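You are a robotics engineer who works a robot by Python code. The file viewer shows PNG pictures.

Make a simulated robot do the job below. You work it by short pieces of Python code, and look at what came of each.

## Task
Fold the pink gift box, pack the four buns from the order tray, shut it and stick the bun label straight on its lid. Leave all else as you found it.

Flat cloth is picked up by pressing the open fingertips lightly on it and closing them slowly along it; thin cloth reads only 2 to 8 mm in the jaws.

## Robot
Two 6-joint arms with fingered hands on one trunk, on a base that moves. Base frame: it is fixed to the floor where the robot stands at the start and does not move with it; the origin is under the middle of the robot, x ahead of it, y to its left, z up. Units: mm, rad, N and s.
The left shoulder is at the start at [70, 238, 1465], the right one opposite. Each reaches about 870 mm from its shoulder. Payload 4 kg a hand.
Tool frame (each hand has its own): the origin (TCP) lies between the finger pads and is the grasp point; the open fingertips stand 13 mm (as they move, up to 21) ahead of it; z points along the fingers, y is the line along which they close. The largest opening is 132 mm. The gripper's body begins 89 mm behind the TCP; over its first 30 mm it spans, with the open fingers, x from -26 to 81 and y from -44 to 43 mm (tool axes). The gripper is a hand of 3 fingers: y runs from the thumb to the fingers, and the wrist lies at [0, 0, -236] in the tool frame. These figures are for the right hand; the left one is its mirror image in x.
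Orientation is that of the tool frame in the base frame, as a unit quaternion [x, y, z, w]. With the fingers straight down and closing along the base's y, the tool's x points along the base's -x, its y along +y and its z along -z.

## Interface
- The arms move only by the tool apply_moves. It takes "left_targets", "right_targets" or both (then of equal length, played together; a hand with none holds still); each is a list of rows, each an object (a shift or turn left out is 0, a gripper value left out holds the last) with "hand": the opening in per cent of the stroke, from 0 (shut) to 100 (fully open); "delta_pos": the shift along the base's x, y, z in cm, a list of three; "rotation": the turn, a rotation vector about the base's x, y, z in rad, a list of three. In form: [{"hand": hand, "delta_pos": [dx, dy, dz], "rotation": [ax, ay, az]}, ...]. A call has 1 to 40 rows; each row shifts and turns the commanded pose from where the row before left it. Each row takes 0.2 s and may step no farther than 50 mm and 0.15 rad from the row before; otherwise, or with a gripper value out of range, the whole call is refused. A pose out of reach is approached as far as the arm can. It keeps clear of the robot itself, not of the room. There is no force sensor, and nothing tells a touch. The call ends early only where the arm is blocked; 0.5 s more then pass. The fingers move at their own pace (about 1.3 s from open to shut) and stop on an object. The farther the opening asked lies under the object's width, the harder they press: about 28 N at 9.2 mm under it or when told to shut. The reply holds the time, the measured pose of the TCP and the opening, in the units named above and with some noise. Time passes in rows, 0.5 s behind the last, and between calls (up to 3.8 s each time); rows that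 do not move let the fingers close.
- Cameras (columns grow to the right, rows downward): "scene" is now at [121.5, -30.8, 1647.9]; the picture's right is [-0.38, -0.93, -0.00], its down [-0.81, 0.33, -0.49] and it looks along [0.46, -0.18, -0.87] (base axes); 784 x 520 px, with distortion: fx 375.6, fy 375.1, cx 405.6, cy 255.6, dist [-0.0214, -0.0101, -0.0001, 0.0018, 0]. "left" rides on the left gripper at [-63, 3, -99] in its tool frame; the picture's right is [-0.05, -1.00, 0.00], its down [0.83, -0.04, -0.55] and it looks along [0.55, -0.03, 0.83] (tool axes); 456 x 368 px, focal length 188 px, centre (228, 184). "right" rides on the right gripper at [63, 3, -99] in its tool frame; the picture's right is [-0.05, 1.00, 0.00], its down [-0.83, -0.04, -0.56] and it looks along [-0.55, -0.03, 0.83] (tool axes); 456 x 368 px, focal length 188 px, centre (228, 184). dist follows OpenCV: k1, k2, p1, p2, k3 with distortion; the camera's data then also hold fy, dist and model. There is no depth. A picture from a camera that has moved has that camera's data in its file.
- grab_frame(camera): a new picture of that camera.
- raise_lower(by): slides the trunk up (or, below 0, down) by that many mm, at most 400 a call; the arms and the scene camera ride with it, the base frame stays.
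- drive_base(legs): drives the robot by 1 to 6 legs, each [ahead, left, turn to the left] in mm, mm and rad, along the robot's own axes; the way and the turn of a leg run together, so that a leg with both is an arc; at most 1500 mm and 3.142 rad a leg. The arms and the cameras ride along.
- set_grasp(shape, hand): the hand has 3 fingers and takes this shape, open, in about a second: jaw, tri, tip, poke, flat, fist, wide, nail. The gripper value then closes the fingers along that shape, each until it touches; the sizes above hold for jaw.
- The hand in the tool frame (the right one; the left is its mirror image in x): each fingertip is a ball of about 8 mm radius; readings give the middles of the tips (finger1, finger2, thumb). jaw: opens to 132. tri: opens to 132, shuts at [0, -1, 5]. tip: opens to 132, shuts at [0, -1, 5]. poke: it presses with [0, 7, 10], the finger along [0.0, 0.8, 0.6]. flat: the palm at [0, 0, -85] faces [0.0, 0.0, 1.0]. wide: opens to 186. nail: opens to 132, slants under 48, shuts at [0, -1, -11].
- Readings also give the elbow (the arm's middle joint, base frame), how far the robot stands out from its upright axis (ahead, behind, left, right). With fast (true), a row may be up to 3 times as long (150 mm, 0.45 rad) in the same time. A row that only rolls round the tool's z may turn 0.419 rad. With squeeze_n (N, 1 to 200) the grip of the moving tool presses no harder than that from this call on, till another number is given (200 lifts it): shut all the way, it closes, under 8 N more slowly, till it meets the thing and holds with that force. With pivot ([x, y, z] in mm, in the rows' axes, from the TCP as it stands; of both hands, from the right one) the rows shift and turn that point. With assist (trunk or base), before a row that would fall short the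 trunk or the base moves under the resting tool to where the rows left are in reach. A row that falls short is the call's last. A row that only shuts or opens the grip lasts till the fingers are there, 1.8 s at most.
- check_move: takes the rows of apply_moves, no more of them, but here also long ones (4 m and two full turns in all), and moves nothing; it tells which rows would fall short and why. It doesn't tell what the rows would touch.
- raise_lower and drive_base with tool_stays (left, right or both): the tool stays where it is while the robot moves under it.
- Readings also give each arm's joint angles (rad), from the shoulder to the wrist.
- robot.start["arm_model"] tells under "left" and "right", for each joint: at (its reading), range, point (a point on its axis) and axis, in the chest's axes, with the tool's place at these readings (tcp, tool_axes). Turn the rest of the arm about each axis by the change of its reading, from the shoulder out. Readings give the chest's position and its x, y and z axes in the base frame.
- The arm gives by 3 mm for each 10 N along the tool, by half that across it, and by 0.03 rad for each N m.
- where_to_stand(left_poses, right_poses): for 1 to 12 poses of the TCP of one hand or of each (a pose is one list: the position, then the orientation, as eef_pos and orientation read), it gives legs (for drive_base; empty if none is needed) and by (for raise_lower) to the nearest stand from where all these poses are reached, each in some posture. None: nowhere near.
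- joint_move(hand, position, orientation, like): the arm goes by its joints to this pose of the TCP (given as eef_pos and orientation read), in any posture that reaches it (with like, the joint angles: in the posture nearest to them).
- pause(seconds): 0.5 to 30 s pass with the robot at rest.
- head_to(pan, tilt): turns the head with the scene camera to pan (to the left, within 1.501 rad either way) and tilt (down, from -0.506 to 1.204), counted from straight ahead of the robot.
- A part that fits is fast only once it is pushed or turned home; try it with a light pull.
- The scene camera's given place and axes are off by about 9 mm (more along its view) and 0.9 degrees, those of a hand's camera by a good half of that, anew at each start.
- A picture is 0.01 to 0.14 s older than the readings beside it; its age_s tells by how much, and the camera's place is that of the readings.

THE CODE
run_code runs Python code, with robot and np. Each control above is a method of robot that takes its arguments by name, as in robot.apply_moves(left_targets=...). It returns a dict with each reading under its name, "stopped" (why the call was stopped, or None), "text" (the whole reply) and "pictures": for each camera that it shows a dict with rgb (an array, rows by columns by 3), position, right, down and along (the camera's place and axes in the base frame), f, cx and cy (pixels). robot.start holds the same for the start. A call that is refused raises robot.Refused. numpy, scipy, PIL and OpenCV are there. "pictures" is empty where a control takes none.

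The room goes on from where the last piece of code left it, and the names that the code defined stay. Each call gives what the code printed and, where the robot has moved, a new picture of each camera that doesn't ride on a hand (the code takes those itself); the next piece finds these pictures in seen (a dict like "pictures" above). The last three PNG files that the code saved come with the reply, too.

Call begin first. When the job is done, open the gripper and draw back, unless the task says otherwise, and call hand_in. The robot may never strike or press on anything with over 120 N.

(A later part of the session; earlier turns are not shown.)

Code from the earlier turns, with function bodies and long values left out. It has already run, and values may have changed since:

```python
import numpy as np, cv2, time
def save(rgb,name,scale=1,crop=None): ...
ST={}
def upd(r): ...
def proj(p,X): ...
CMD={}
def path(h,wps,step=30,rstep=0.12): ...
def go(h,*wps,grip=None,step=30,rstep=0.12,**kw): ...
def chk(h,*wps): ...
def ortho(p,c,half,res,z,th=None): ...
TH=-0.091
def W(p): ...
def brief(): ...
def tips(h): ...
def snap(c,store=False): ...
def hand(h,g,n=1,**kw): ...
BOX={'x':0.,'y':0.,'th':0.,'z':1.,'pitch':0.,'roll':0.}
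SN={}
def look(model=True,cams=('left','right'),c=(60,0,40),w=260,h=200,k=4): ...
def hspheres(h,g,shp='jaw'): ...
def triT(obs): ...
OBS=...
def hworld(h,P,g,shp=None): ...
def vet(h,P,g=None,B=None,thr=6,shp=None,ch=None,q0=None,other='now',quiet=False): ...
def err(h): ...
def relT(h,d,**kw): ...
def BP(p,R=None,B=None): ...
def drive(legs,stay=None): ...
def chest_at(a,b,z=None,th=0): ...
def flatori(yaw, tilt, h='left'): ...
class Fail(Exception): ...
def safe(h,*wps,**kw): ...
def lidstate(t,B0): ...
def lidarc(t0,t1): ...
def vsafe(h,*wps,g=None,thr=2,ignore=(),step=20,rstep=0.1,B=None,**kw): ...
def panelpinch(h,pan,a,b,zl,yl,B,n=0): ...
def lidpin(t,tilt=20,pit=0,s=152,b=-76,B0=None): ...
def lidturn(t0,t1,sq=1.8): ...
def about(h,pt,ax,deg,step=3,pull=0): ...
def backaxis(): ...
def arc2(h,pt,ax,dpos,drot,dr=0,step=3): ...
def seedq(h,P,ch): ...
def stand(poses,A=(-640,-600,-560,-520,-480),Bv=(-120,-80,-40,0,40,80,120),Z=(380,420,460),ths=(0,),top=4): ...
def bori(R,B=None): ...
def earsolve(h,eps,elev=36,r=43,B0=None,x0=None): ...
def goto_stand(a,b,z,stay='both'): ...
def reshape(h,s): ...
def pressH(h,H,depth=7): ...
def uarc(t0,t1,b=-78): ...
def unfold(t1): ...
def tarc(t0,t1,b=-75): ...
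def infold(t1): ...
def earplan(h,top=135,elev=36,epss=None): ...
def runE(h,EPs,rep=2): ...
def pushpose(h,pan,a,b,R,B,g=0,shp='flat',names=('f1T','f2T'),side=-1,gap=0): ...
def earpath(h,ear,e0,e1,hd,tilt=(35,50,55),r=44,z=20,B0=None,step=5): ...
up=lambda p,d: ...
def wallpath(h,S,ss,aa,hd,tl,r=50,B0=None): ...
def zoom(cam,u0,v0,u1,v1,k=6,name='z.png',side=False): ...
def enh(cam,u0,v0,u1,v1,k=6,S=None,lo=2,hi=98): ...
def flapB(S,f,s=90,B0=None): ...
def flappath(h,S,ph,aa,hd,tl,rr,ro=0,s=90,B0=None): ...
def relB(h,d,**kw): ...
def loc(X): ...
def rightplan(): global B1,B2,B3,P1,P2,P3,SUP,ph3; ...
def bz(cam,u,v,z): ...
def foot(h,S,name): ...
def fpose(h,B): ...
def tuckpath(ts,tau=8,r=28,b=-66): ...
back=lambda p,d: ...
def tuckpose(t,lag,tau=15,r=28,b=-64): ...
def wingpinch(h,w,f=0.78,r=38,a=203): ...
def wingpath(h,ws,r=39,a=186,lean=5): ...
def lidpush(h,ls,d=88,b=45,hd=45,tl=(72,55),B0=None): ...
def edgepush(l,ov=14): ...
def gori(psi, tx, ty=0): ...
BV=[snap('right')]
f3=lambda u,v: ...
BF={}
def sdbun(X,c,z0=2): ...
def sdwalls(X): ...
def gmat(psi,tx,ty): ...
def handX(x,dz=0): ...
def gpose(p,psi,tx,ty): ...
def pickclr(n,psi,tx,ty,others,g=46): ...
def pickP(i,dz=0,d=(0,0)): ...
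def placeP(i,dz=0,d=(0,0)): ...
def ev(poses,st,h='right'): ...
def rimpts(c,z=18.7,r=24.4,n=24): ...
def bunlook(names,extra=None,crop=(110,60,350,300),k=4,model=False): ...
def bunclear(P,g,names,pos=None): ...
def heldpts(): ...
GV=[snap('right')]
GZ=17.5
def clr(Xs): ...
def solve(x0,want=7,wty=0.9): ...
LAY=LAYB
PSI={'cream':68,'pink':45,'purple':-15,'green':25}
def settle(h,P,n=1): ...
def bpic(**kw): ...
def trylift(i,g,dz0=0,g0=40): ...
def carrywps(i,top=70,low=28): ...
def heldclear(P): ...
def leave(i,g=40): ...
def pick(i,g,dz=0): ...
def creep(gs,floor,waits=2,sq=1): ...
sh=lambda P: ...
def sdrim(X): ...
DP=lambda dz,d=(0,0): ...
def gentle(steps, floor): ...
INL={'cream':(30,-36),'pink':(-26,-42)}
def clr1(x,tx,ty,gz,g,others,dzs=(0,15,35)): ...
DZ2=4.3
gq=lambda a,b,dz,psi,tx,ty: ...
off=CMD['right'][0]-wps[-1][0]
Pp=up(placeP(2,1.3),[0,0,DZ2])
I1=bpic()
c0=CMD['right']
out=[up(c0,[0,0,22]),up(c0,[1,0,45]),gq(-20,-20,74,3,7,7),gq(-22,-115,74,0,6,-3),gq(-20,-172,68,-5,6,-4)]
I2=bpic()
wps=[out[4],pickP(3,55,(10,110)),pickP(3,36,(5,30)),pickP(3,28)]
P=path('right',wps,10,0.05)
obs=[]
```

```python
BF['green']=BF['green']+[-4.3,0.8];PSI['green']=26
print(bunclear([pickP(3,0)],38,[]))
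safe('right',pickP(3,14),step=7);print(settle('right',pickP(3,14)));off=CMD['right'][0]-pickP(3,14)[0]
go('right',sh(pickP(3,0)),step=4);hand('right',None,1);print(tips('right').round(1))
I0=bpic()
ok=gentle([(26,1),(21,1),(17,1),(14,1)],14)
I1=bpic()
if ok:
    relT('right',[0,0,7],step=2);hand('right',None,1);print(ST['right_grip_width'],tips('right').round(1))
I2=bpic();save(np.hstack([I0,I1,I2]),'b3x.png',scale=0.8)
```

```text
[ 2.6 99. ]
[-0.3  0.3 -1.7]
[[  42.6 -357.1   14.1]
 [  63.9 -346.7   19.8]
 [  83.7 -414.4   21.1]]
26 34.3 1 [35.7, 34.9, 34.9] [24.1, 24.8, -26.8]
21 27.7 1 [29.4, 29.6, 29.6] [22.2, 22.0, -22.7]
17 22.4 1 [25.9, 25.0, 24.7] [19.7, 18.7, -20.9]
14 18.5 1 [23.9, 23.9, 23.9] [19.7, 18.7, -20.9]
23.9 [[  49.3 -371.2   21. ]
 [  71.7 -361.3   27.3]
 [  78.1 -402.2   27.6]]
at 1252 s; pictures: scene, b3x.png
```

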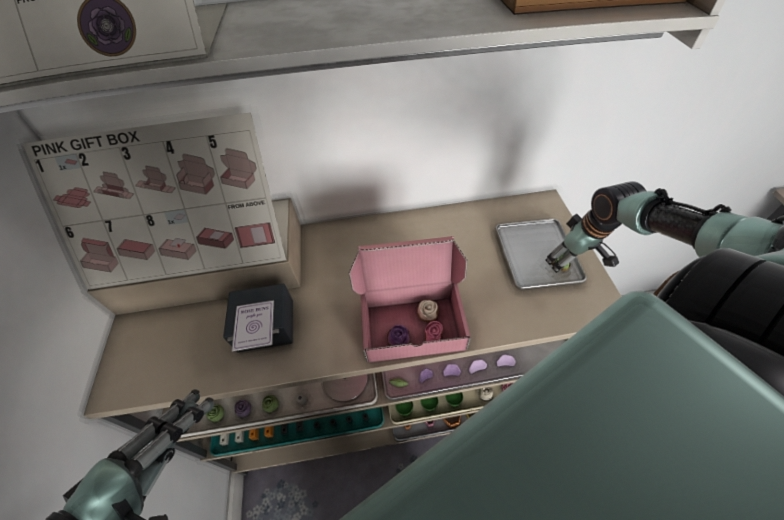

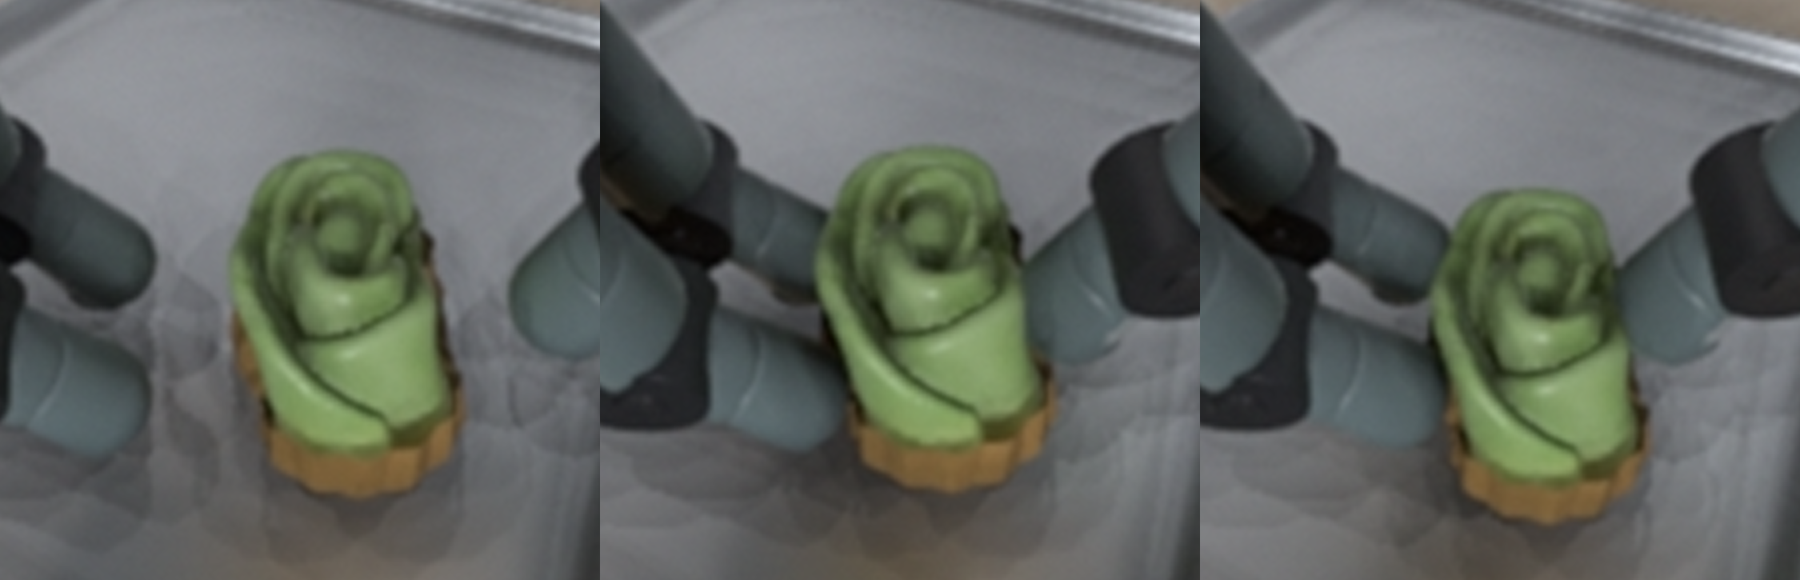

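```python
hand('right',26,1,squeeze_n=1);relT('right',[0,0,-6.5],step=3.5);hand('right',None,1);print(tips('right').round(1))
ok=gentle([(17,1),(13,1)],13)
for sq in(1.2,1.4,1.6,1.8):
    if not ok or ST['right_grip_width']<19: break
    ok=gentle([(13,sq)],13)
I1=bpic()
if ok:
    relT('right',[0,0,7],step=2);hand('right',None,1);print(ST['right_grip_width'],tips('right').round(1))
I2=bpic();save(np.hstack([I1,I2]),'b2x.png')
```

```text
[[  46.8 -366.7   15.7]
 [  68.1 -355.9   20.1]
 [  79.1 -406.9   21. ]]
17 22.4 1 [24.4, 23.7, 23.7] [18.8, 19.5, -19.6]
13 17.2 1 [23.2, 23.2, 23.2] [18.8, 18.2, -19.6]
13 17.2 1.2 [23.3, 20.4, 19.1] [17.6, 15.8, -18.3]
13 17.2 1.4 [18.6, 17.1, 16.7] [16.9, 15.8, -16.7]
16.4 [[  51.  -372.4   23.5]
 [  72.1 -363.1   29.1]
 [  75.4 -397.7   28.2]]
at 1267 s; pictures: scene, b2x.png
```

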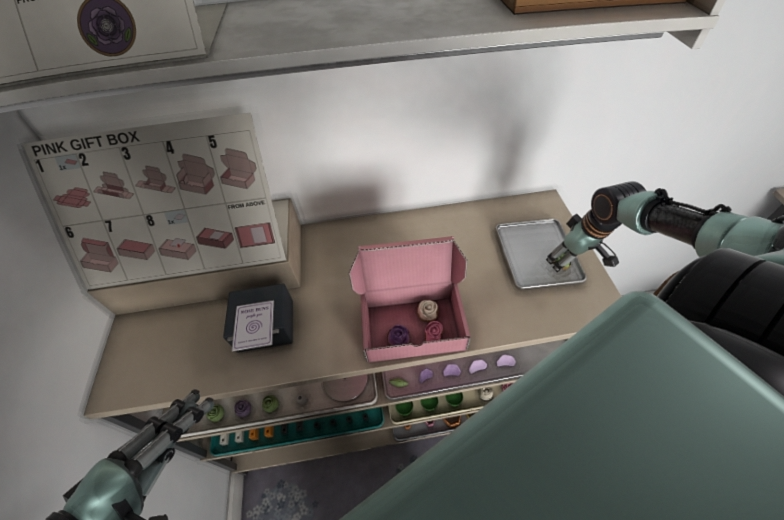

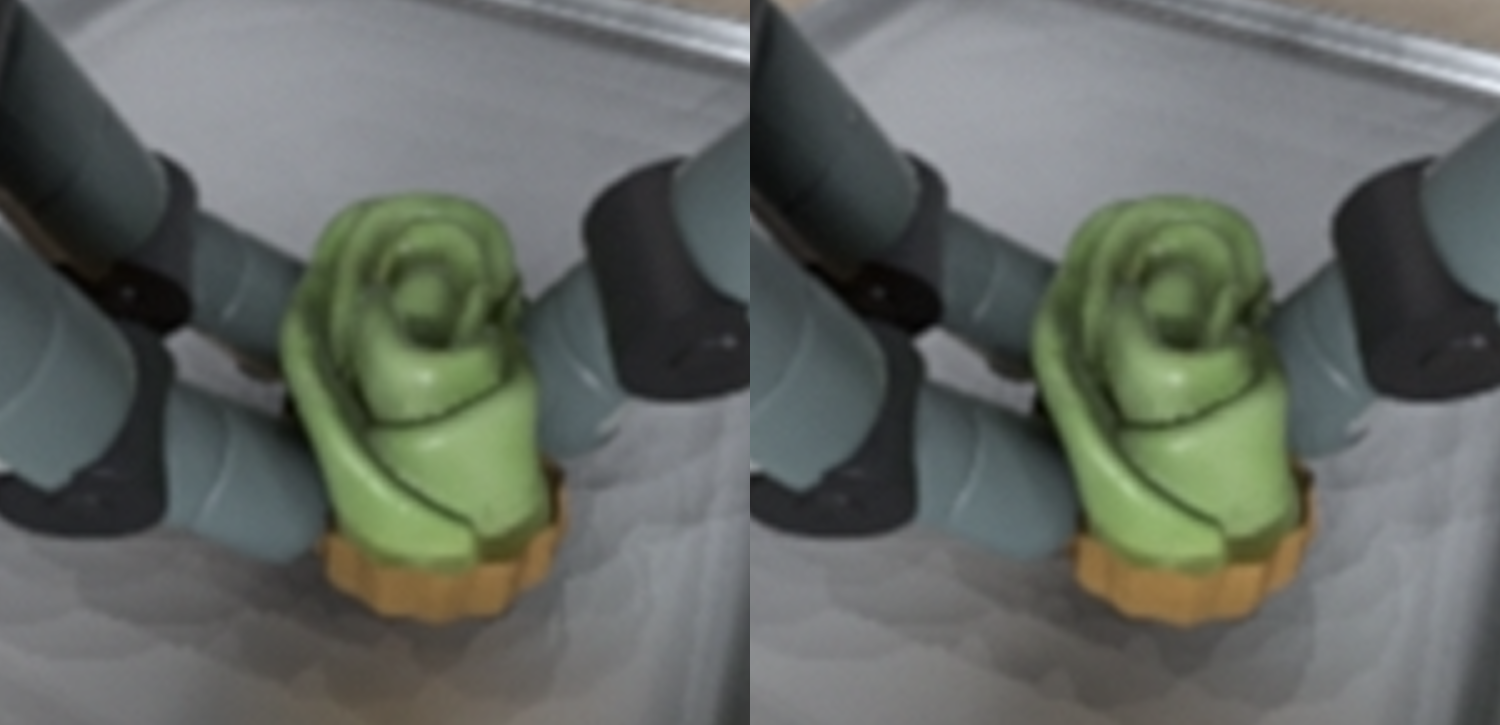

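```python
INL['purple']=(-23,29);INB={k:BP([*v,0])[:2] for k,v in INL.items()}
best=sorted([(round(clr1([a,b,psi],13,-3,19,26,list(INL.values())).min(),1),a,b,psi) for a in(30,32,34) for b in(29,31,33,35) for psi in(15,20,25,30)],reverse=True);print(best[:4])
LAY[3]=[*best[0][1:],13,-3];DZ2=0
x=LAY[3];gq=lambda a,b,dz,psi,tx,ty:gpose(BP([a,b,GZ+1+dz]),psi,tx,ty)
wps=[pickP(3,26),pickP(3,42,(5,70)),gq(45,-225,48,15,11,-4),gq(-20,-172,68,5,7,-5),gq(-22,-115,77,5,7,-4),gq(-8,-20,77,12,10,-2),gq(14,x[1],68,x[2]-2,13,-3),placeP(3,46,(-2,0)),placeP(3,14)]
P=path('right',wps,10,0.05)
m,e,w,q=vet('right',P,13,thr=14);print(heldclear(P),bunclear(P,13,list(INB),INB));t_=chk('right',*wps);print(t_[:200])
if t_.startswith('every') and all(v[0]>5 for v in w.values()):
    safe('right',*wps[:3],step=8,rstep=0.04);print(ST['right_grip_width'])
    assert 12<ST['right_grip_width']<20
    safe('right',*wps[3:],step=7,rstep=0.04);print(settle('right',wps[-1]),ST['right_grip_width'])
    look(cams=('right',),c=(20,-10,30),w=200,h=160,k=5)
```

```text
[(np.float64(6.9), 34, 29, 25), (np.float64(5.6), 34, 29, 20), (np.float64(5.3), 34, 31, 25), (np.float64(5.3), 32, 31, 25)]
right n 59 ikerr 0.2 margin [0.68 0.14 0.37 1.52 0.19 1.1 ] dq 0.07 qend [ 0.    0.01  1.76 -0.05 -1.54 -1.54] {}
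{'F': 26.1, 'B': 5.3, 'sR': 10.7, 'pR': 10.7, 'iR': 11.8, 'iL': 42.2, 'wR': 33.8, 'lid': 8.2, 'rim': 16.8} [21.4  7.1]
every row is in reach
right fingertips at the last pose, as now bent (base frame): [[507.0, -285.0, 878.0], [529.0, -278.0, 883.0], [528.0, -313.0, 883.0]]
16.4
[ 1.4 -1.  -1.1] 16.4
at 1285 s; pictures: scene, s.png, h.png
```

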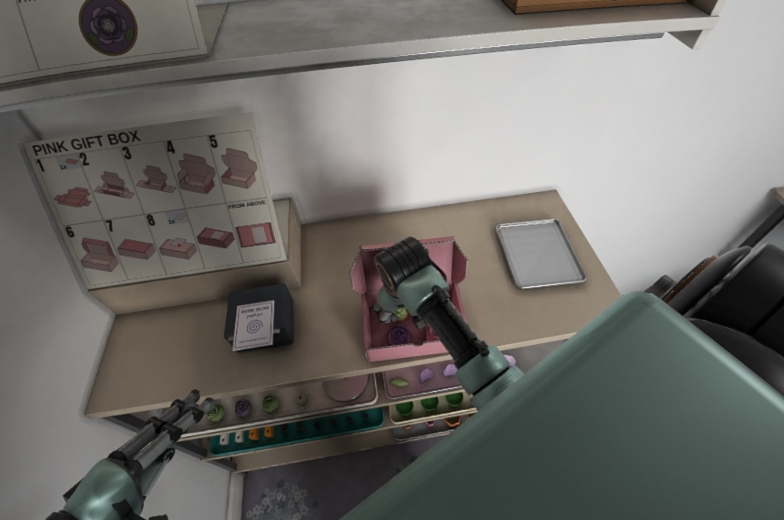

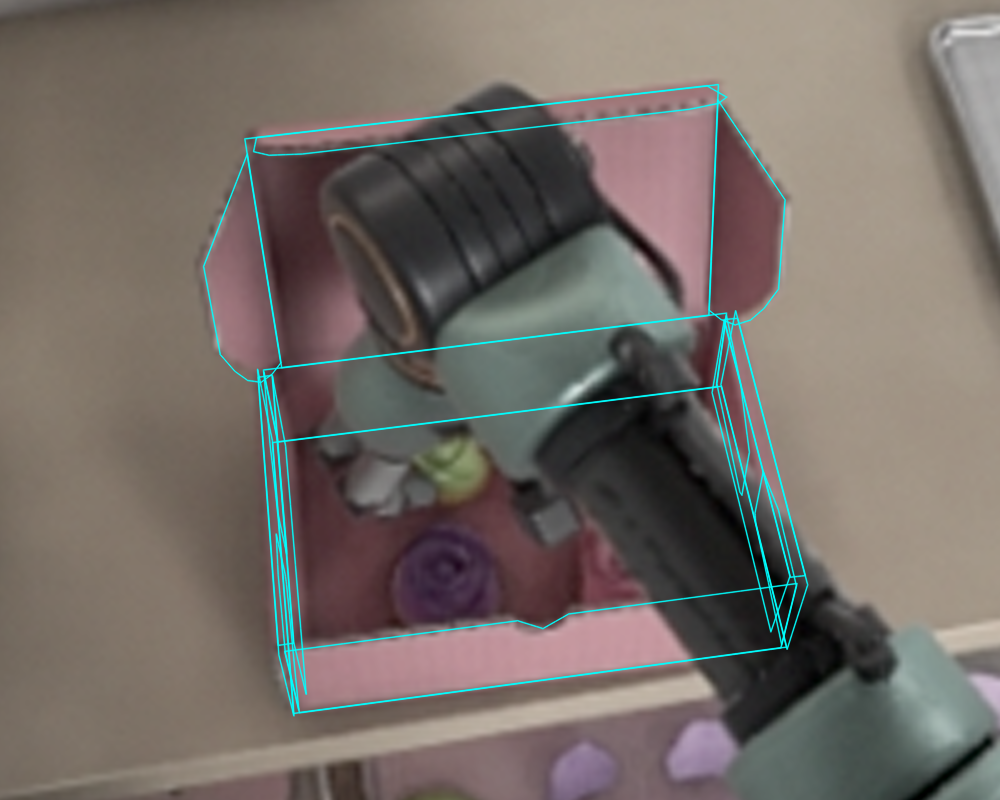

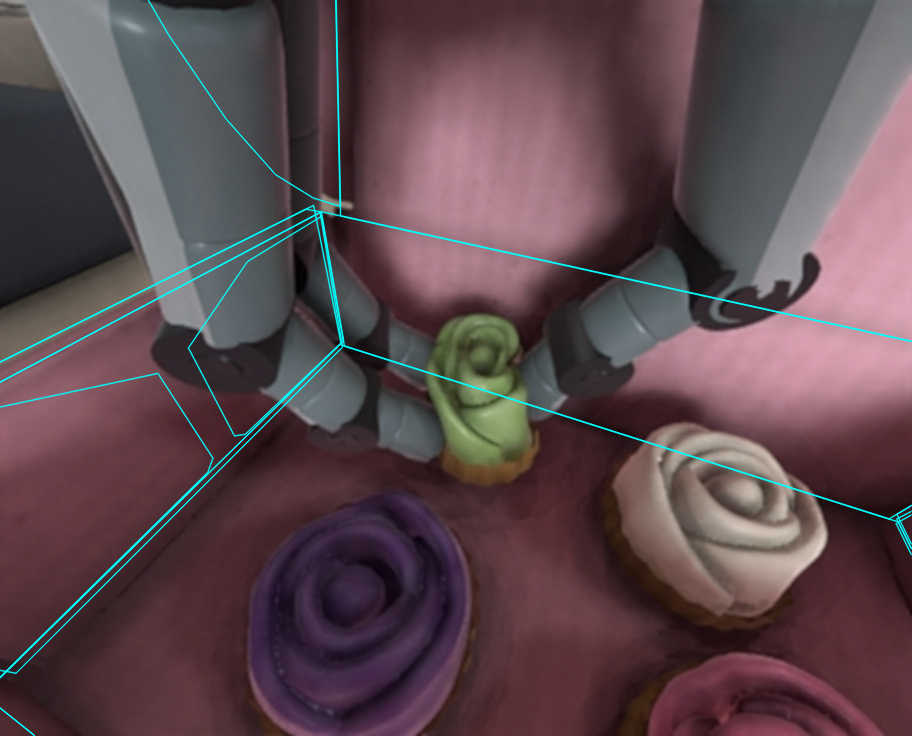

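```python
off=CMD['right'][0]-wps[-1][0]
Pp=placeP(3,1.0,(-1,0));go('right',(Pp[0]+off,Pp[1]),step=3);hand('right',None,1)
print(ST['right_grip_width'],loc(tips('right')).round(1))
hand('right',27,1,squeeze_n=1);hand('right',None,1);print(ST['right_grip_width'],err('right').round(1))
assert ST['right_grip_width']>32
c0=CMD['right']
out=[up(c0,[-1,0,22]),up(c0,[-4,0,45]),gq(8,20,72,18,10,-2),gq(5,0,75,0,3,0)]
vet('right',path('right',out,10,0.05),27,thr=8)
safe('right',*out[:2],step=6);safe('right',*out[2:],step=15);hand('right',80,1)
look(cams=('right',),c=(20,-10,30),w=200,h=160,k=5)
```

```text
16.4 [[15.5 39.5 16.2]
 [36.7 48.5 21.9]
 [39.5 13.9 21.1]]
35.8 [ 0.4 -2.   0.2]
right n 17 ikerr 0.2 margin [1.15 0.17 0.56 2.77 0.09 1.46] dq 0.05 qend [ 0.05  0.11  1.91  0.1  -1.92 -1.1 ] {'pL': (7.8, 'f2M', 0), 'iL': (7.8, 'f2M', 0)}
at 1293 s; pictures: scene, s.png, h.png
```

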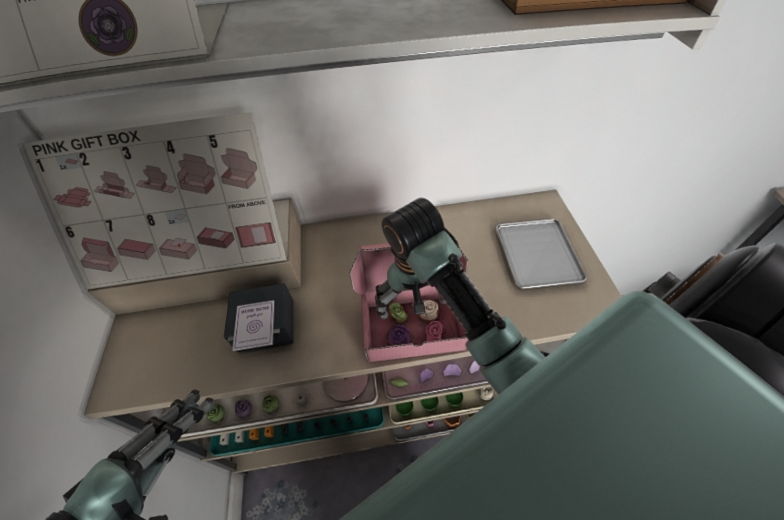

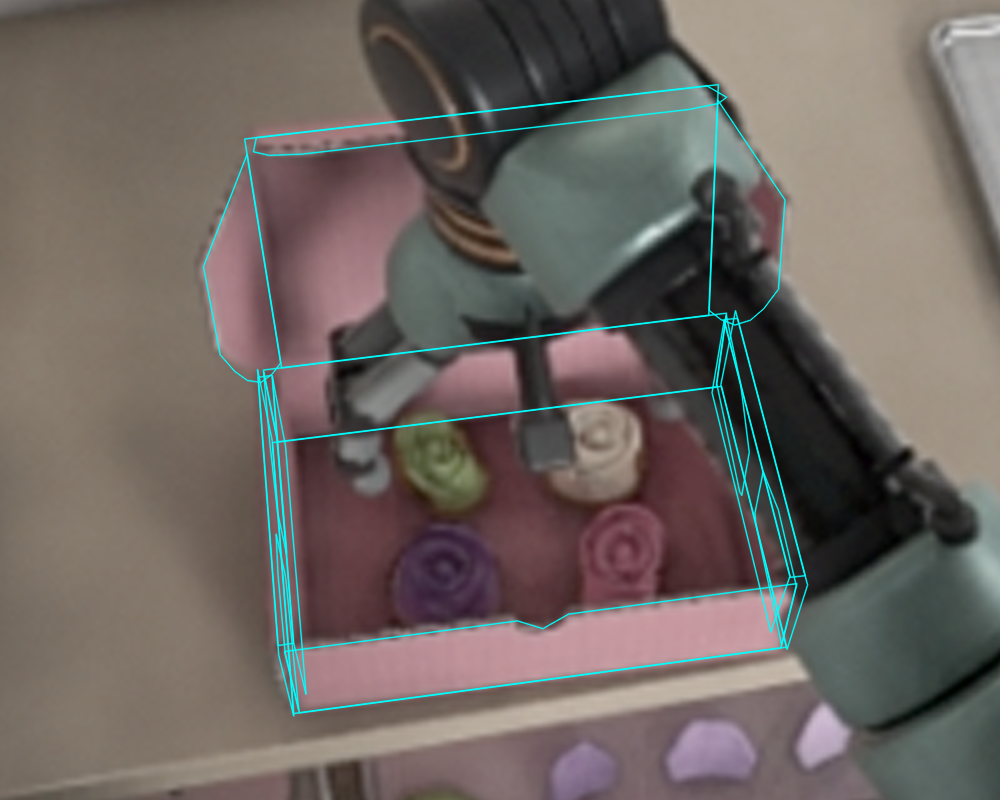

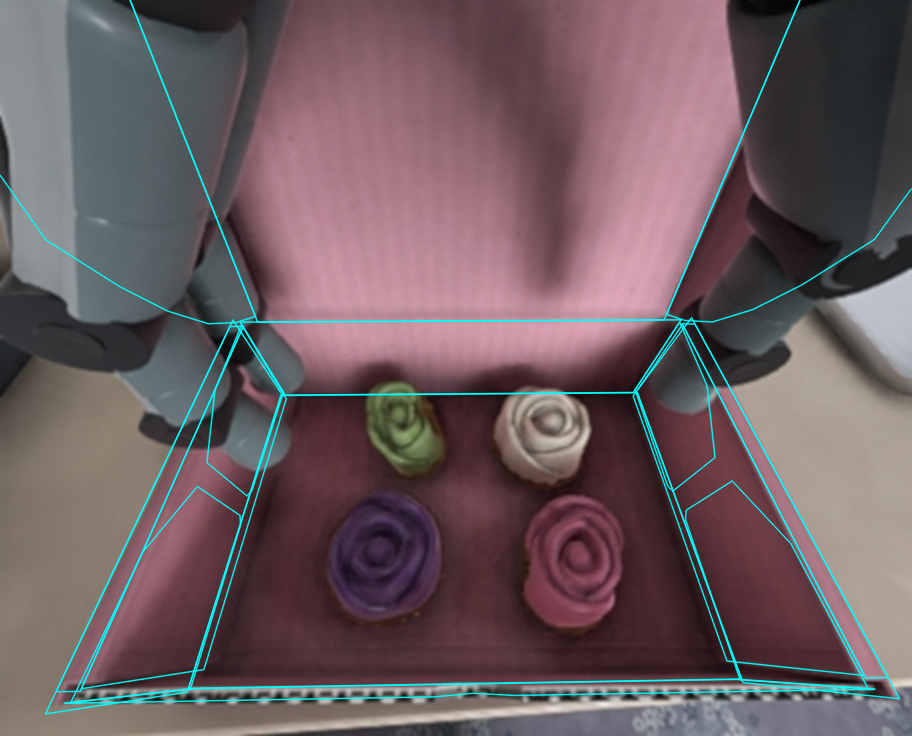

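```python
save(SN['right']['rgb'][::-1,::-1],'packed_raw.png')
hand('right',30,1,squeeze_n=200)
def trayP(b,z,a=120):
    R=gori(-96,0,0);S,N=hspheres('right',75,'jaw');m=(S[N.index('f1T'),:3]+S[N.index('thT'),:3])/2
    return (W([a,b,z])-R.apply(m),R)
wps=[gq(-22,-60,77,0,6,-3),gq(-22,-115,77,-5,6,-4),gq(-20,-172,70,-15,6,-4),gq(50,-240,55,-45,4,-3),trayP(-295,50,117)]
P=path('right',wps,10,0.05);vet('right',P,30,thr=15);print(chk('right',*wps,trayP(-295,13.5),trayP(-263,13.5))[:200])
vet('right',path('right',wps+[trayP(-295,13.5),trayP(-263,13.5),trayP(-275,50)],10,0.05)[len(P):],75,thr=15)
```

```text
right n 48 ikerr 0.2 margin [0.78 0.29 0.4  2.   0.09 1.91] dq 0.05 qend [ 0.25  0.8   1.06  0.78 -1.45  0.18] {}
every row is in reach
right fingertips at the last pose, as now bent (base frame): [[642.0, -591.0, 862.0], [638.0, -615.0, 862.0], [586.0, -592.0, 864.0]]
right n 12 ikerr 0.1 margin [1.41 0.85 0.54 2.1  0.53 2.8 ] dq 0.05 qend [ 0.27  0.76  1.08  0.74 -1.48  0.21] {'table': (5.2, 'f1T', 3), 'tray': (3.2, 'f1T', 3)}
at 1295 s; pictures: scene, packed_raw.png
```

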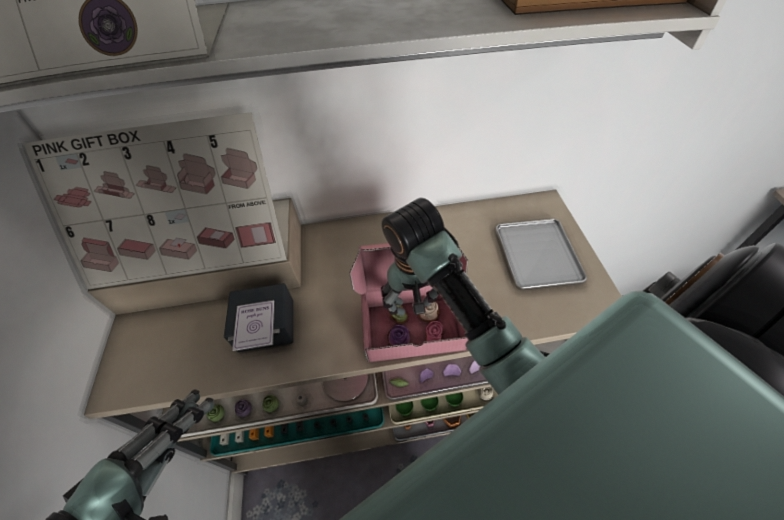

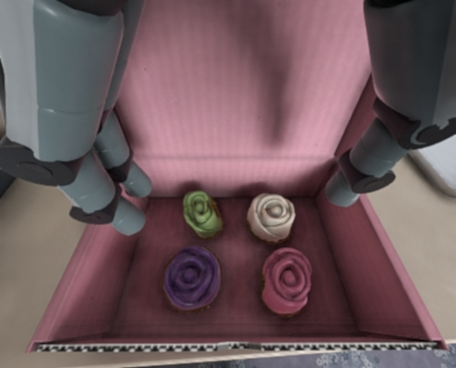

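```python
safe('right',*wps,step=22);hand('right',75,1)
safe('right',trayP(-295,22,117),step=10);print(settle('right',trayP(-295,22,117)));off=CMD['right'][0]-trayP(-295,22,117)[0]
go('right',sh(trayP(-295,14.5,117)),step=3);hand('right',None,1);print(tips('right').round(1))
go('right',sh(trayP(-280,14.5,117)),sh(trayP(-265,14.5,121)),step=3);hand('right',None,1);print(tips('right').round(1),err('right').round(1))
go('right',sh(trayP(-275,16,121)),step=4);safe('right',trayP(-285,70),step=12)
vsafe('right',(W([40,-270,110]),gori(-10,15,-4)),thr=10,g=100,step=25)
pS=snap('scene')
o1=ortho(BV[3],W([125,-335,0])[:2],(130,125),0.4,863);o3=ortho(pS,W([125,-335,0])[:2],(130,125),0.4,863);o2=ortho(snap('right'),W([125,-335,0])[:2],(130,125),0.4,863)
save(np.hstack([ortho(BV[2],W([125,-335,0])[:2],(130,125),0.4,863),o2,o3]),'o.png',scale=0.95)
```

```text
[ 0.6 -0.8  0.2]
[[ 174.2 -297.3   13.6]
 [ 172.1 -321.4   14. ]
 [  57.3 -296.4   15.8]]
[[ 179.1 -266.1   14.9]
 [ 176.7 -290.6   14.5]
 [  61.8 -265.7   16.3]] [ 0.2 -2.2  0.1]
right n 16 ikerr 0.1 margin [0.67 0.98 0.65 1.97 0.5  2.45] dq 0.08 qend [-0.48  1.3   1.86  0.89 -1.09 -0.55] {}
at 1314 s; pictures: scene, o.png
```

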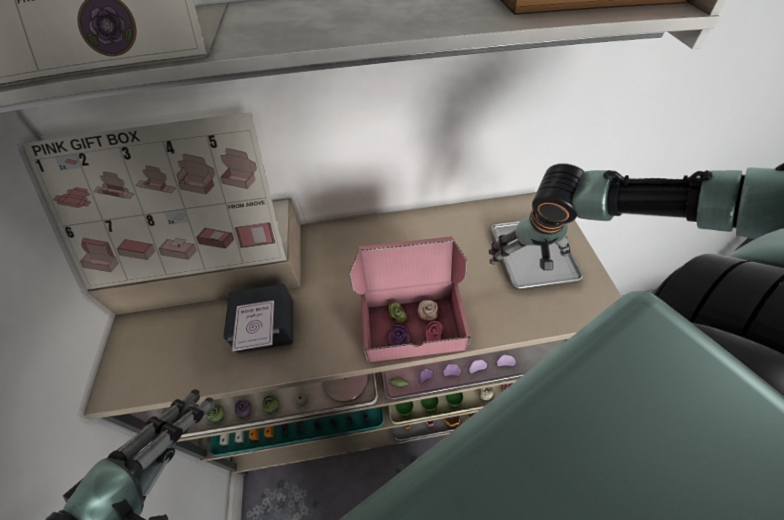

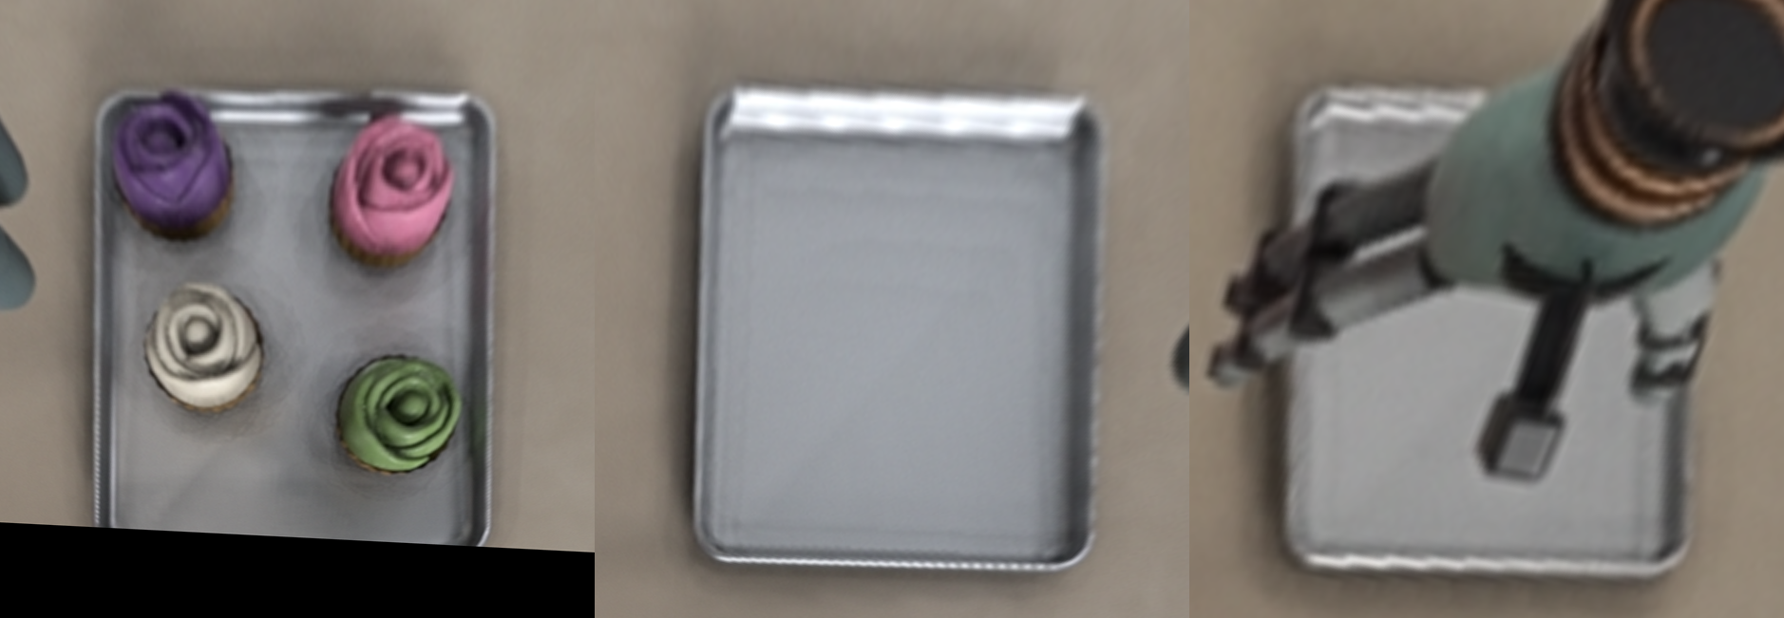

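```python
OBS['tray']=([22,-422,0],[222,-250,16])
M1=(W([20,-250,130]),gori(0,18,0))
vsafe('right',M1,thr=15,g=40)
print([ev([M1],st) for st in((-527,54,557,0.3),(-527,54,557,0.15),(-527,54,557,0),(-570,-7,557,0),(-570,-7,450,0))])
for k in range(3):
    th_now=ST['robot x, y, heading'][2]-TH
    if abs(th_now)<0.02: break
    drive([[0,0,float(-th_now)]],'right')
print('th',ST['robot x, y, heading'][2]-TH)
upd(robot.head_to(pan=0,tilt=0.85))
brief()
```

```text
right n 2 ikerr 45.6 margin [0.53 1.13 0.52 1.91 1.07 2.46] dq 0.07 qend [-0.63  1.44  2.    0.95 -0.9  -0.55] {}
Traceback (most recent call last):
  File "code260", line 3, in <module>
    vsafe('right',M1,thr=15,g=40)
    ~~~~~^^^^^^^^^^^^^^^^^^^^^^^^
  File "code63", line 8, in vsafe
    return safe(h,*wps,grip=g,step=step,rstep=rstep,**kw)
  File "code58", line 6, in safe
    if not t.startswith('every'): raise Fail(h+' '+t[:400])
                                  ^^^^^^^^^^^^^^^^^^^^^^^^^
Fail: right right hand would fall short: row 1 (row 1: the arm can't take that pose from this posture; short by 29.0 mm and 0.175 rad; the last pose is in reach with the trunk moved by 50.0 mm; with assist the robot looks for a place from which the rows are in reach)
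right fingertips at the last pose, as now bent (base frame): [[512.0, -495.0, 971.0], [534.0, -497.0, 978.0], [509.0, -645.0, 976.0]]
at 1314 s; pictures: scene
```

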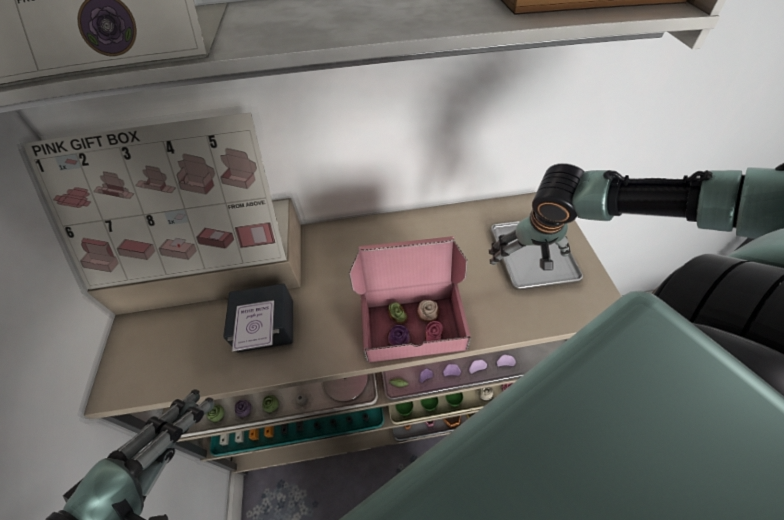

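```python
M1=CMD['right']
print([ev([M1],st) for st in((-527,54,557,0.3),(-527,54,557,0.15),(-527,54,557,0),(-570,-7,557,0),(-570,-7,450,0))])
for k in range(3):
    th_now=ST['robot x, y, heading'][2]-TH
    if abs(th_now)<0.02: break
    drive([[0,0,float(-th_now)]],'right')
print('th',ST['robot x, y, heading'][2]-TH)
upd(robot.head_to(pan=0,tilt=0.85))
brief()
```

```text
[(0.52, 4, 0), (0.38, 4, 0), (0.34, 1, 0), (0.21, 1, 0), (0.14, 4, 0)]
chest [-527.   54.  557.] [-5.9, -217.3, -0.102]
th -0.010999999999999996
l [-145.4  167.4  234.9] z [ 0.5  -0.73 -0.47] y [ 0.27 -0.39  0.88] w 0.0 err [0. 0. 0.] 0.0 j [-0.48  0.46  2.39  1.09 -0.97 -0.74]
r [  37.5 -276.5  111.3] z [ 0.24 -0.13 -0.96] y [ 0.19  0.98 -0.08] w 131.9 err [0.1 0.4 0. ] 0.0 j [ 0.34  0.17  1.56  0.04 -1.65 -1.42]
at 1321 s; pictures: scene
```

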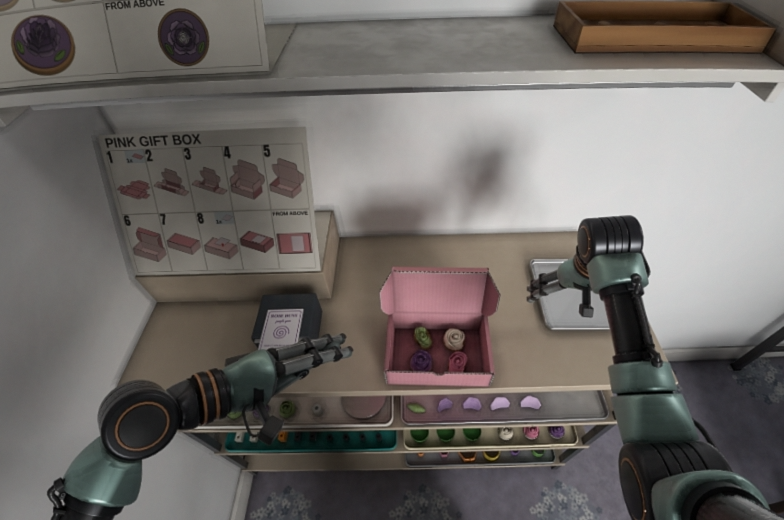

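```python
BT=dict(BOX,x=-16,y=-7,th=0)
def wingP(h,l,w,d=80,r=23,B0=None,hd=80,tl=64):
    B0=B0 or BOX;S='R' if h=='right' else 'L';k=1 if S=='L' else -1
    B=dict(B0,lid=l);B['w'+S]=w
    return pushpose(h,'w'+S,122.5+d,k*(92.5+r),bori(flatori(-k*hd,tl),B0),B,names=('f2T',))
def backP(B0=None,gap=0,b=-35,z=45):
    B0=B0 or BOX
    return pushpose('right','B',64+z,b,bori(flatori(92,62),B0),B0,names=('f1T',),gap=gap)
def tuckP(l,t,B0=None,r=21,b=-32,hd=72,tl=70):
    B0=B0 or BOX
    return pushpose('left','tuck',246.5+r,b,bori(flatori(-hd,tl),B0),dict(B0,lid=l,tuck=t),names=('f2T',))
groups={'sq':[(h,fpose(h,B)) for h in('left','right') for B in(dict(BT,x=-45),BT)],
 'wing':[(h,wingP(h,l,w,B0=BT)) for h in('left','right') for l,w in((-12,55),(-12,96),(62,96))],
 'tuck':[('right',backP(BT))]+[('left',tuckP(l,t,BT)) for l,t in((60,55),(62,108),(72,106))]}
def ev2(poses,st):
    return min([ev([P for hh,P in poses if hh==h],st,h) for h in('left','right')],key=lambda x:x[0])
out=[]
for a in(-620,-590,-560,-530):
  for b in(-60,-35,-7):
    for z in(400,440,480):
        st=(a,b,z,0);r={k:ev2(v,st) for k,v in groups.items()};out.append((min(v[0] for v in r.values()),st,r))
out.sort(key=lambda o:-o[0])
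for o in out[:8]: print(o)
```

```text
(0.16, (-560, -60, 400, 0), {'sq': (0.16, 1, 0), 'wing': (0.29, 1, 0), 'tuck': (0.2, 2, 0)})
(0.16, (-530, -60, 400, 0), {'sq': (0.16, 1, 0), 'wing': (0.3, 1, 0), 'tuck': (0.24, 1, 0)})
(0.16, (-530, -60, 440, 0), {'sq': (0.16, 1, 0), 'wing': (0.29, 1, 0), 'tuck': (0.24, 1, 0)})
(0.13, (-530, -35, 440, 0), {'sq': (0.26, 1, 0), 'wing': (0.36, 1, 0), 'tuck': (0.13, 1, 0)})
(0.12, (-560, -35, 400, 0), {'sq': (0.28, 1, 0), 'wing': (0.36, 1, 0), 'tuck': (0.12, 1, 0)})
(0.12, (-530, -35, 400, 0), {'sq': (0.28, 1, 0), 'wing': (0.38, 1, 0), 'tuck': (0.12, 1, 0)})
(-0.0, (-530, -7, 440, 0), {'sq': (0.38, 1, 0), 'wing': (0.43, 4, 0), 'tuck': (-0.0, 1, 0)})
(-0.01, (-560, -7, 400, 0), {'sq': (0.39, 1, 0), 'wing': (0.39, 4, 0), 'tuck': (-0.01, 1, 0)})
at 1321 s; pictures: none, as the robot has not moved
```

```python
ch=chest_at(-545,-45,420)
for h in('left','right'):
    ls=np.arange(-12,63,6);P=[wingP(h,l,96,B0=BT) for l in ls];Bs=[dict(BT,lid=l,wL=96,wR=96) for l in ls]
    vet(h,P,0,B=Bs,shp='flat',ch=ch,q0=seedq(h,P[0],ch),other=None,thr=12)
Bc=dict(BT,lid=62,wL=88,wR=88)
P=[backP(BT)];vet('right',P,0,B=Bc,shp='flat',ch=ch,q0=seedq('right',P[0],ch),other=None,thr=15)
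lt=[(60,t) for t in range(55,109,8)]+[(l,108) for l in(64,68,72)];P=[tuckP(l,t,BT) for l,t in lt]
vet('left',P,0,B=[dict(Bc,lid=l,tuck=t) for l,t in lt],shp='flat',ch=ch,q0=seedq('left',P[0],ch),other=hworld('right',backP(BT),0,'flat'),thr=15)
RW=(W([-60,-205,150]),flatori(75,62));LW=(W([-90,175,160]),flatori(-75,62))
vsafe('right',up(CMD['right'],[-20,0,30]),RW,thr=15,g=60)
vsafe('left',LW,thr=15)
goto_stand(-545,-45,420)
reshape('right','flat');reshape('left','wide');reshape('left','flat')
brief();look()
```

```text
left n 13 ikerr 0.2 margin [1.32 0.55 0.89 1.38 0.4  1.7 ] dq 0.04 qend [ 0.17  0.39  1.61  1.48 -1.5  -1.3 ] {'wL': (-2.9, 'f1T', 12), 'sL': (10.9, 'f2T', 12), 'pL': (10.4, 'f1T', 12), 'iL': (10.4, 'f1T', 12)}
right n 13 ikerr 0.2 margin [1.32 0.33 0.83 1.59 0.42 1.76] dq 0.04 qend [ 0.17  0.18  1.67  1.27 -1.52 -1.25] {'wR': (-2.9, 'f1T', 12), 'sR': (11.2, 'f2T', 12), 'pR': (10.3, 'f2T', 12), 'iR': (10.3, 'f2T', 12)}
right n 1 ikerr 0.0 margin [1.94 0.29 0.29 1.78 0.48 1.29] dq 0 qend [ 0.79 -0.01  0.64  1.08 -1.53 -1.71] {'B': (-0.4, 'f1D', 0), 'eBR': (13.2, 'thM', 0), 'lid': (-0.2, 'f1D', 0), 'wR': (13.2, 'f1M', 0), 'sR': (13.6, 'thM', 0)}
left n 10 ikerr 0.1 margin [1.06 0.17 0.5  1.73 0.57 1.77] dq 0.03 qend [-0.09 -0.02  1.9   1.13 -1.37 -1.24] {'lid': (8.7, 'f2D', 9), 'tuck': (-0.0, 'f2T', 8), 'F': (11.1, 'f2T', 9)}
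right n 14 ikerr 0.0 margin [1.18 0.35 0.79 1.15 0.26 1.49] dq 0.16 qend [ 0.03  0.62  1.48  1.71 -1.37 -1.51] {}
left n 5 ikerr 0.0 margin [0.76 0.53 0.23 1.51 0.67 1.74] dq 0.12 qend [-0.1   0.33  1.84  1.35 -1.33 -1.26] {}
chest [-545.  -42.  556.] [-34.4, -306.5, -0.101]
chest [-545.  -44.  421.]
l [-88.7 175.6 158.7] z [ 0.22 -0.85 -0.47] y [ 0.12 -0.45  0.88] w 0.0 err [ 0.  -0.1 -0.1] 0.003 j [-0.04  0.94  1.95  1.89 -1.18 -1.11]
r [ -60.6 -204.9  148.6] z [ 0.23  0.85 -0.47] y [0.12 0.45 0.88] w 0.0 err [ 0.6  0.5 -1. ] 0.003 j [ 0.14  0.53  1.91  1.52 -1.43 -0.98]
at 1339 s; pictures: scene, s.png, h.png
```

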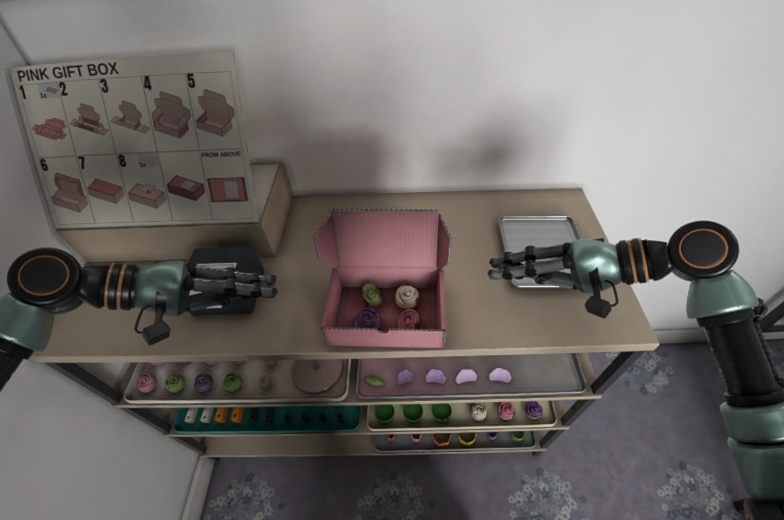

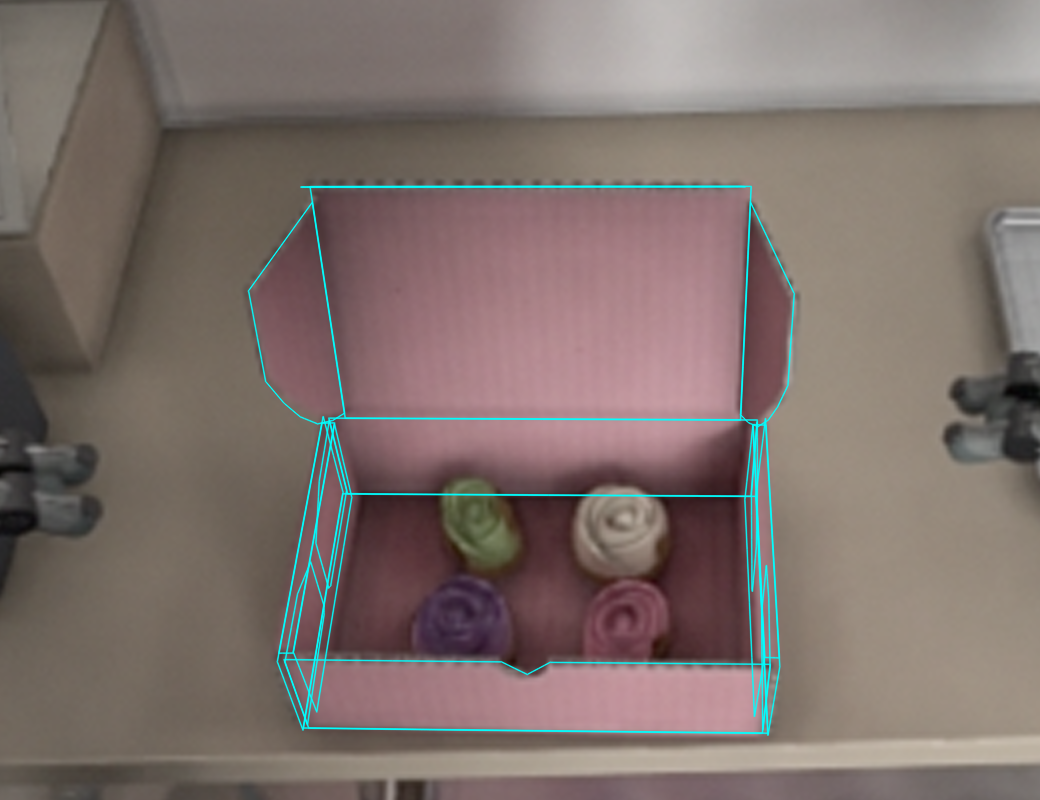

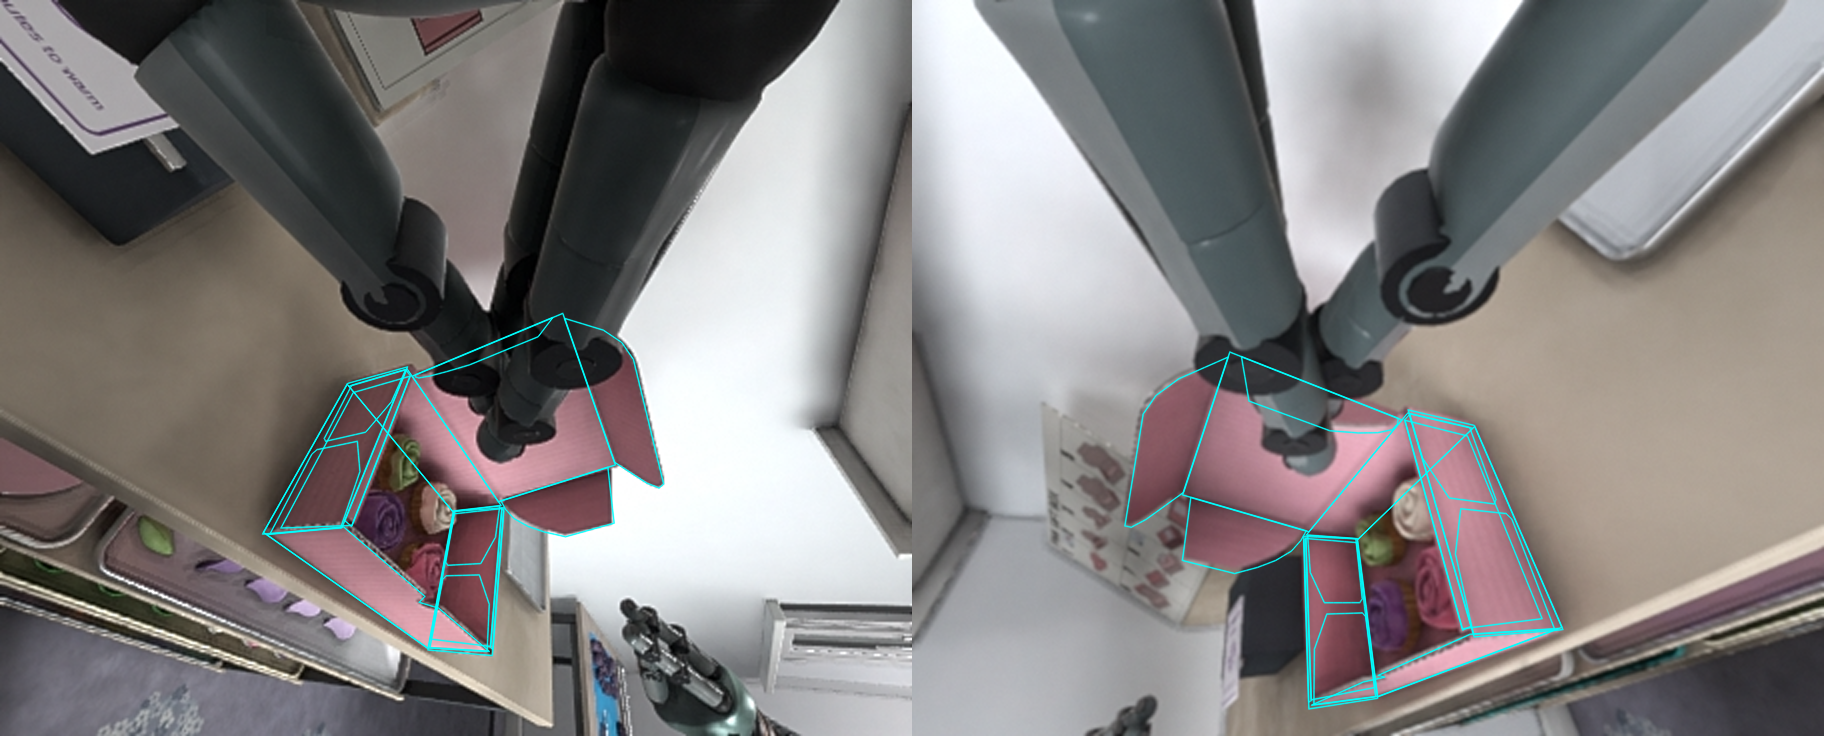

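```python
def wingP(h,l,w,d=84,r=24,B0=None,hd=74,tl=64):
    B0=B0 or BOX;S='R' if h=='right' else 'L';k=1 if S=='L' else -1
    B=dict(B0,lid=l);B['w'+S]=w
    return pushpose(h,'w'+S,122.5+d,k*(92.5+r),bori(flatori(-k*hd,tl),B0),B,names=('f1T',))
Bq=lambda x:dict(BOX,x=x,y=-7,th=0)
PP={}
for h in('left','right'):
    k=1 if h=='left' else -1
    wps=[up(fpose(h,Bq(-60)),[-10,k*40,70]),fpose(h,Bq(-50))];PP[h]=path(h,wps,20,0.1)
    vet(h,PP[h],0,thr=15);print(chk(h,*wps,fpose(h,Bq(-16)))[:60])
    xs=np.arange(-50,-15,2);vet(h,[fpose(h,Bq(x)) for x in xs],0,B=[Bq(max(x,-32)) for x in xs],thr=8,q0=seedq(h,fpose(h,Bq(-50)),None))
```

```text
left n 11 ikerr 0.0 margin [0.68 0.59 0.33 0.99 0.91 1.76] dq 0.13 qend [-0.34  0.41  1.98  1.4  -1.07 -1.24] {}
every row is in reach
left fingertips at the last pose, as n
left n 18 ikerr 0.0 margin [0.81 0.55 0.53 1.46 0.88 1.76] dq 0.01 qend [-0.22  0.37  1.9   1.37 -1.13 -1.23] {'F': (0.0, 'f2T', 9), 'sL': (7.8, 'f2M', 9)}
right n 12 ikerr 0.0 margin [0.8  0.22 0.28 1.36 0.63 1.76] dq 0.08 qend [-0.3   0.06  2.01  1.1  -1.25 -1.24] {}
every row is in reach
right fingertips at the last pose, as 
right n 18 ikerr 0.0 margin [0.85 0.22 0.51 1.77 0.74 1.76] dq 0.01 qend [-0.19  0.06  1.92  1.09 -1.26 -1.23] {'F': (-0.0, 'f2T', 11)}
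at 1339 s; pictures: scene
```

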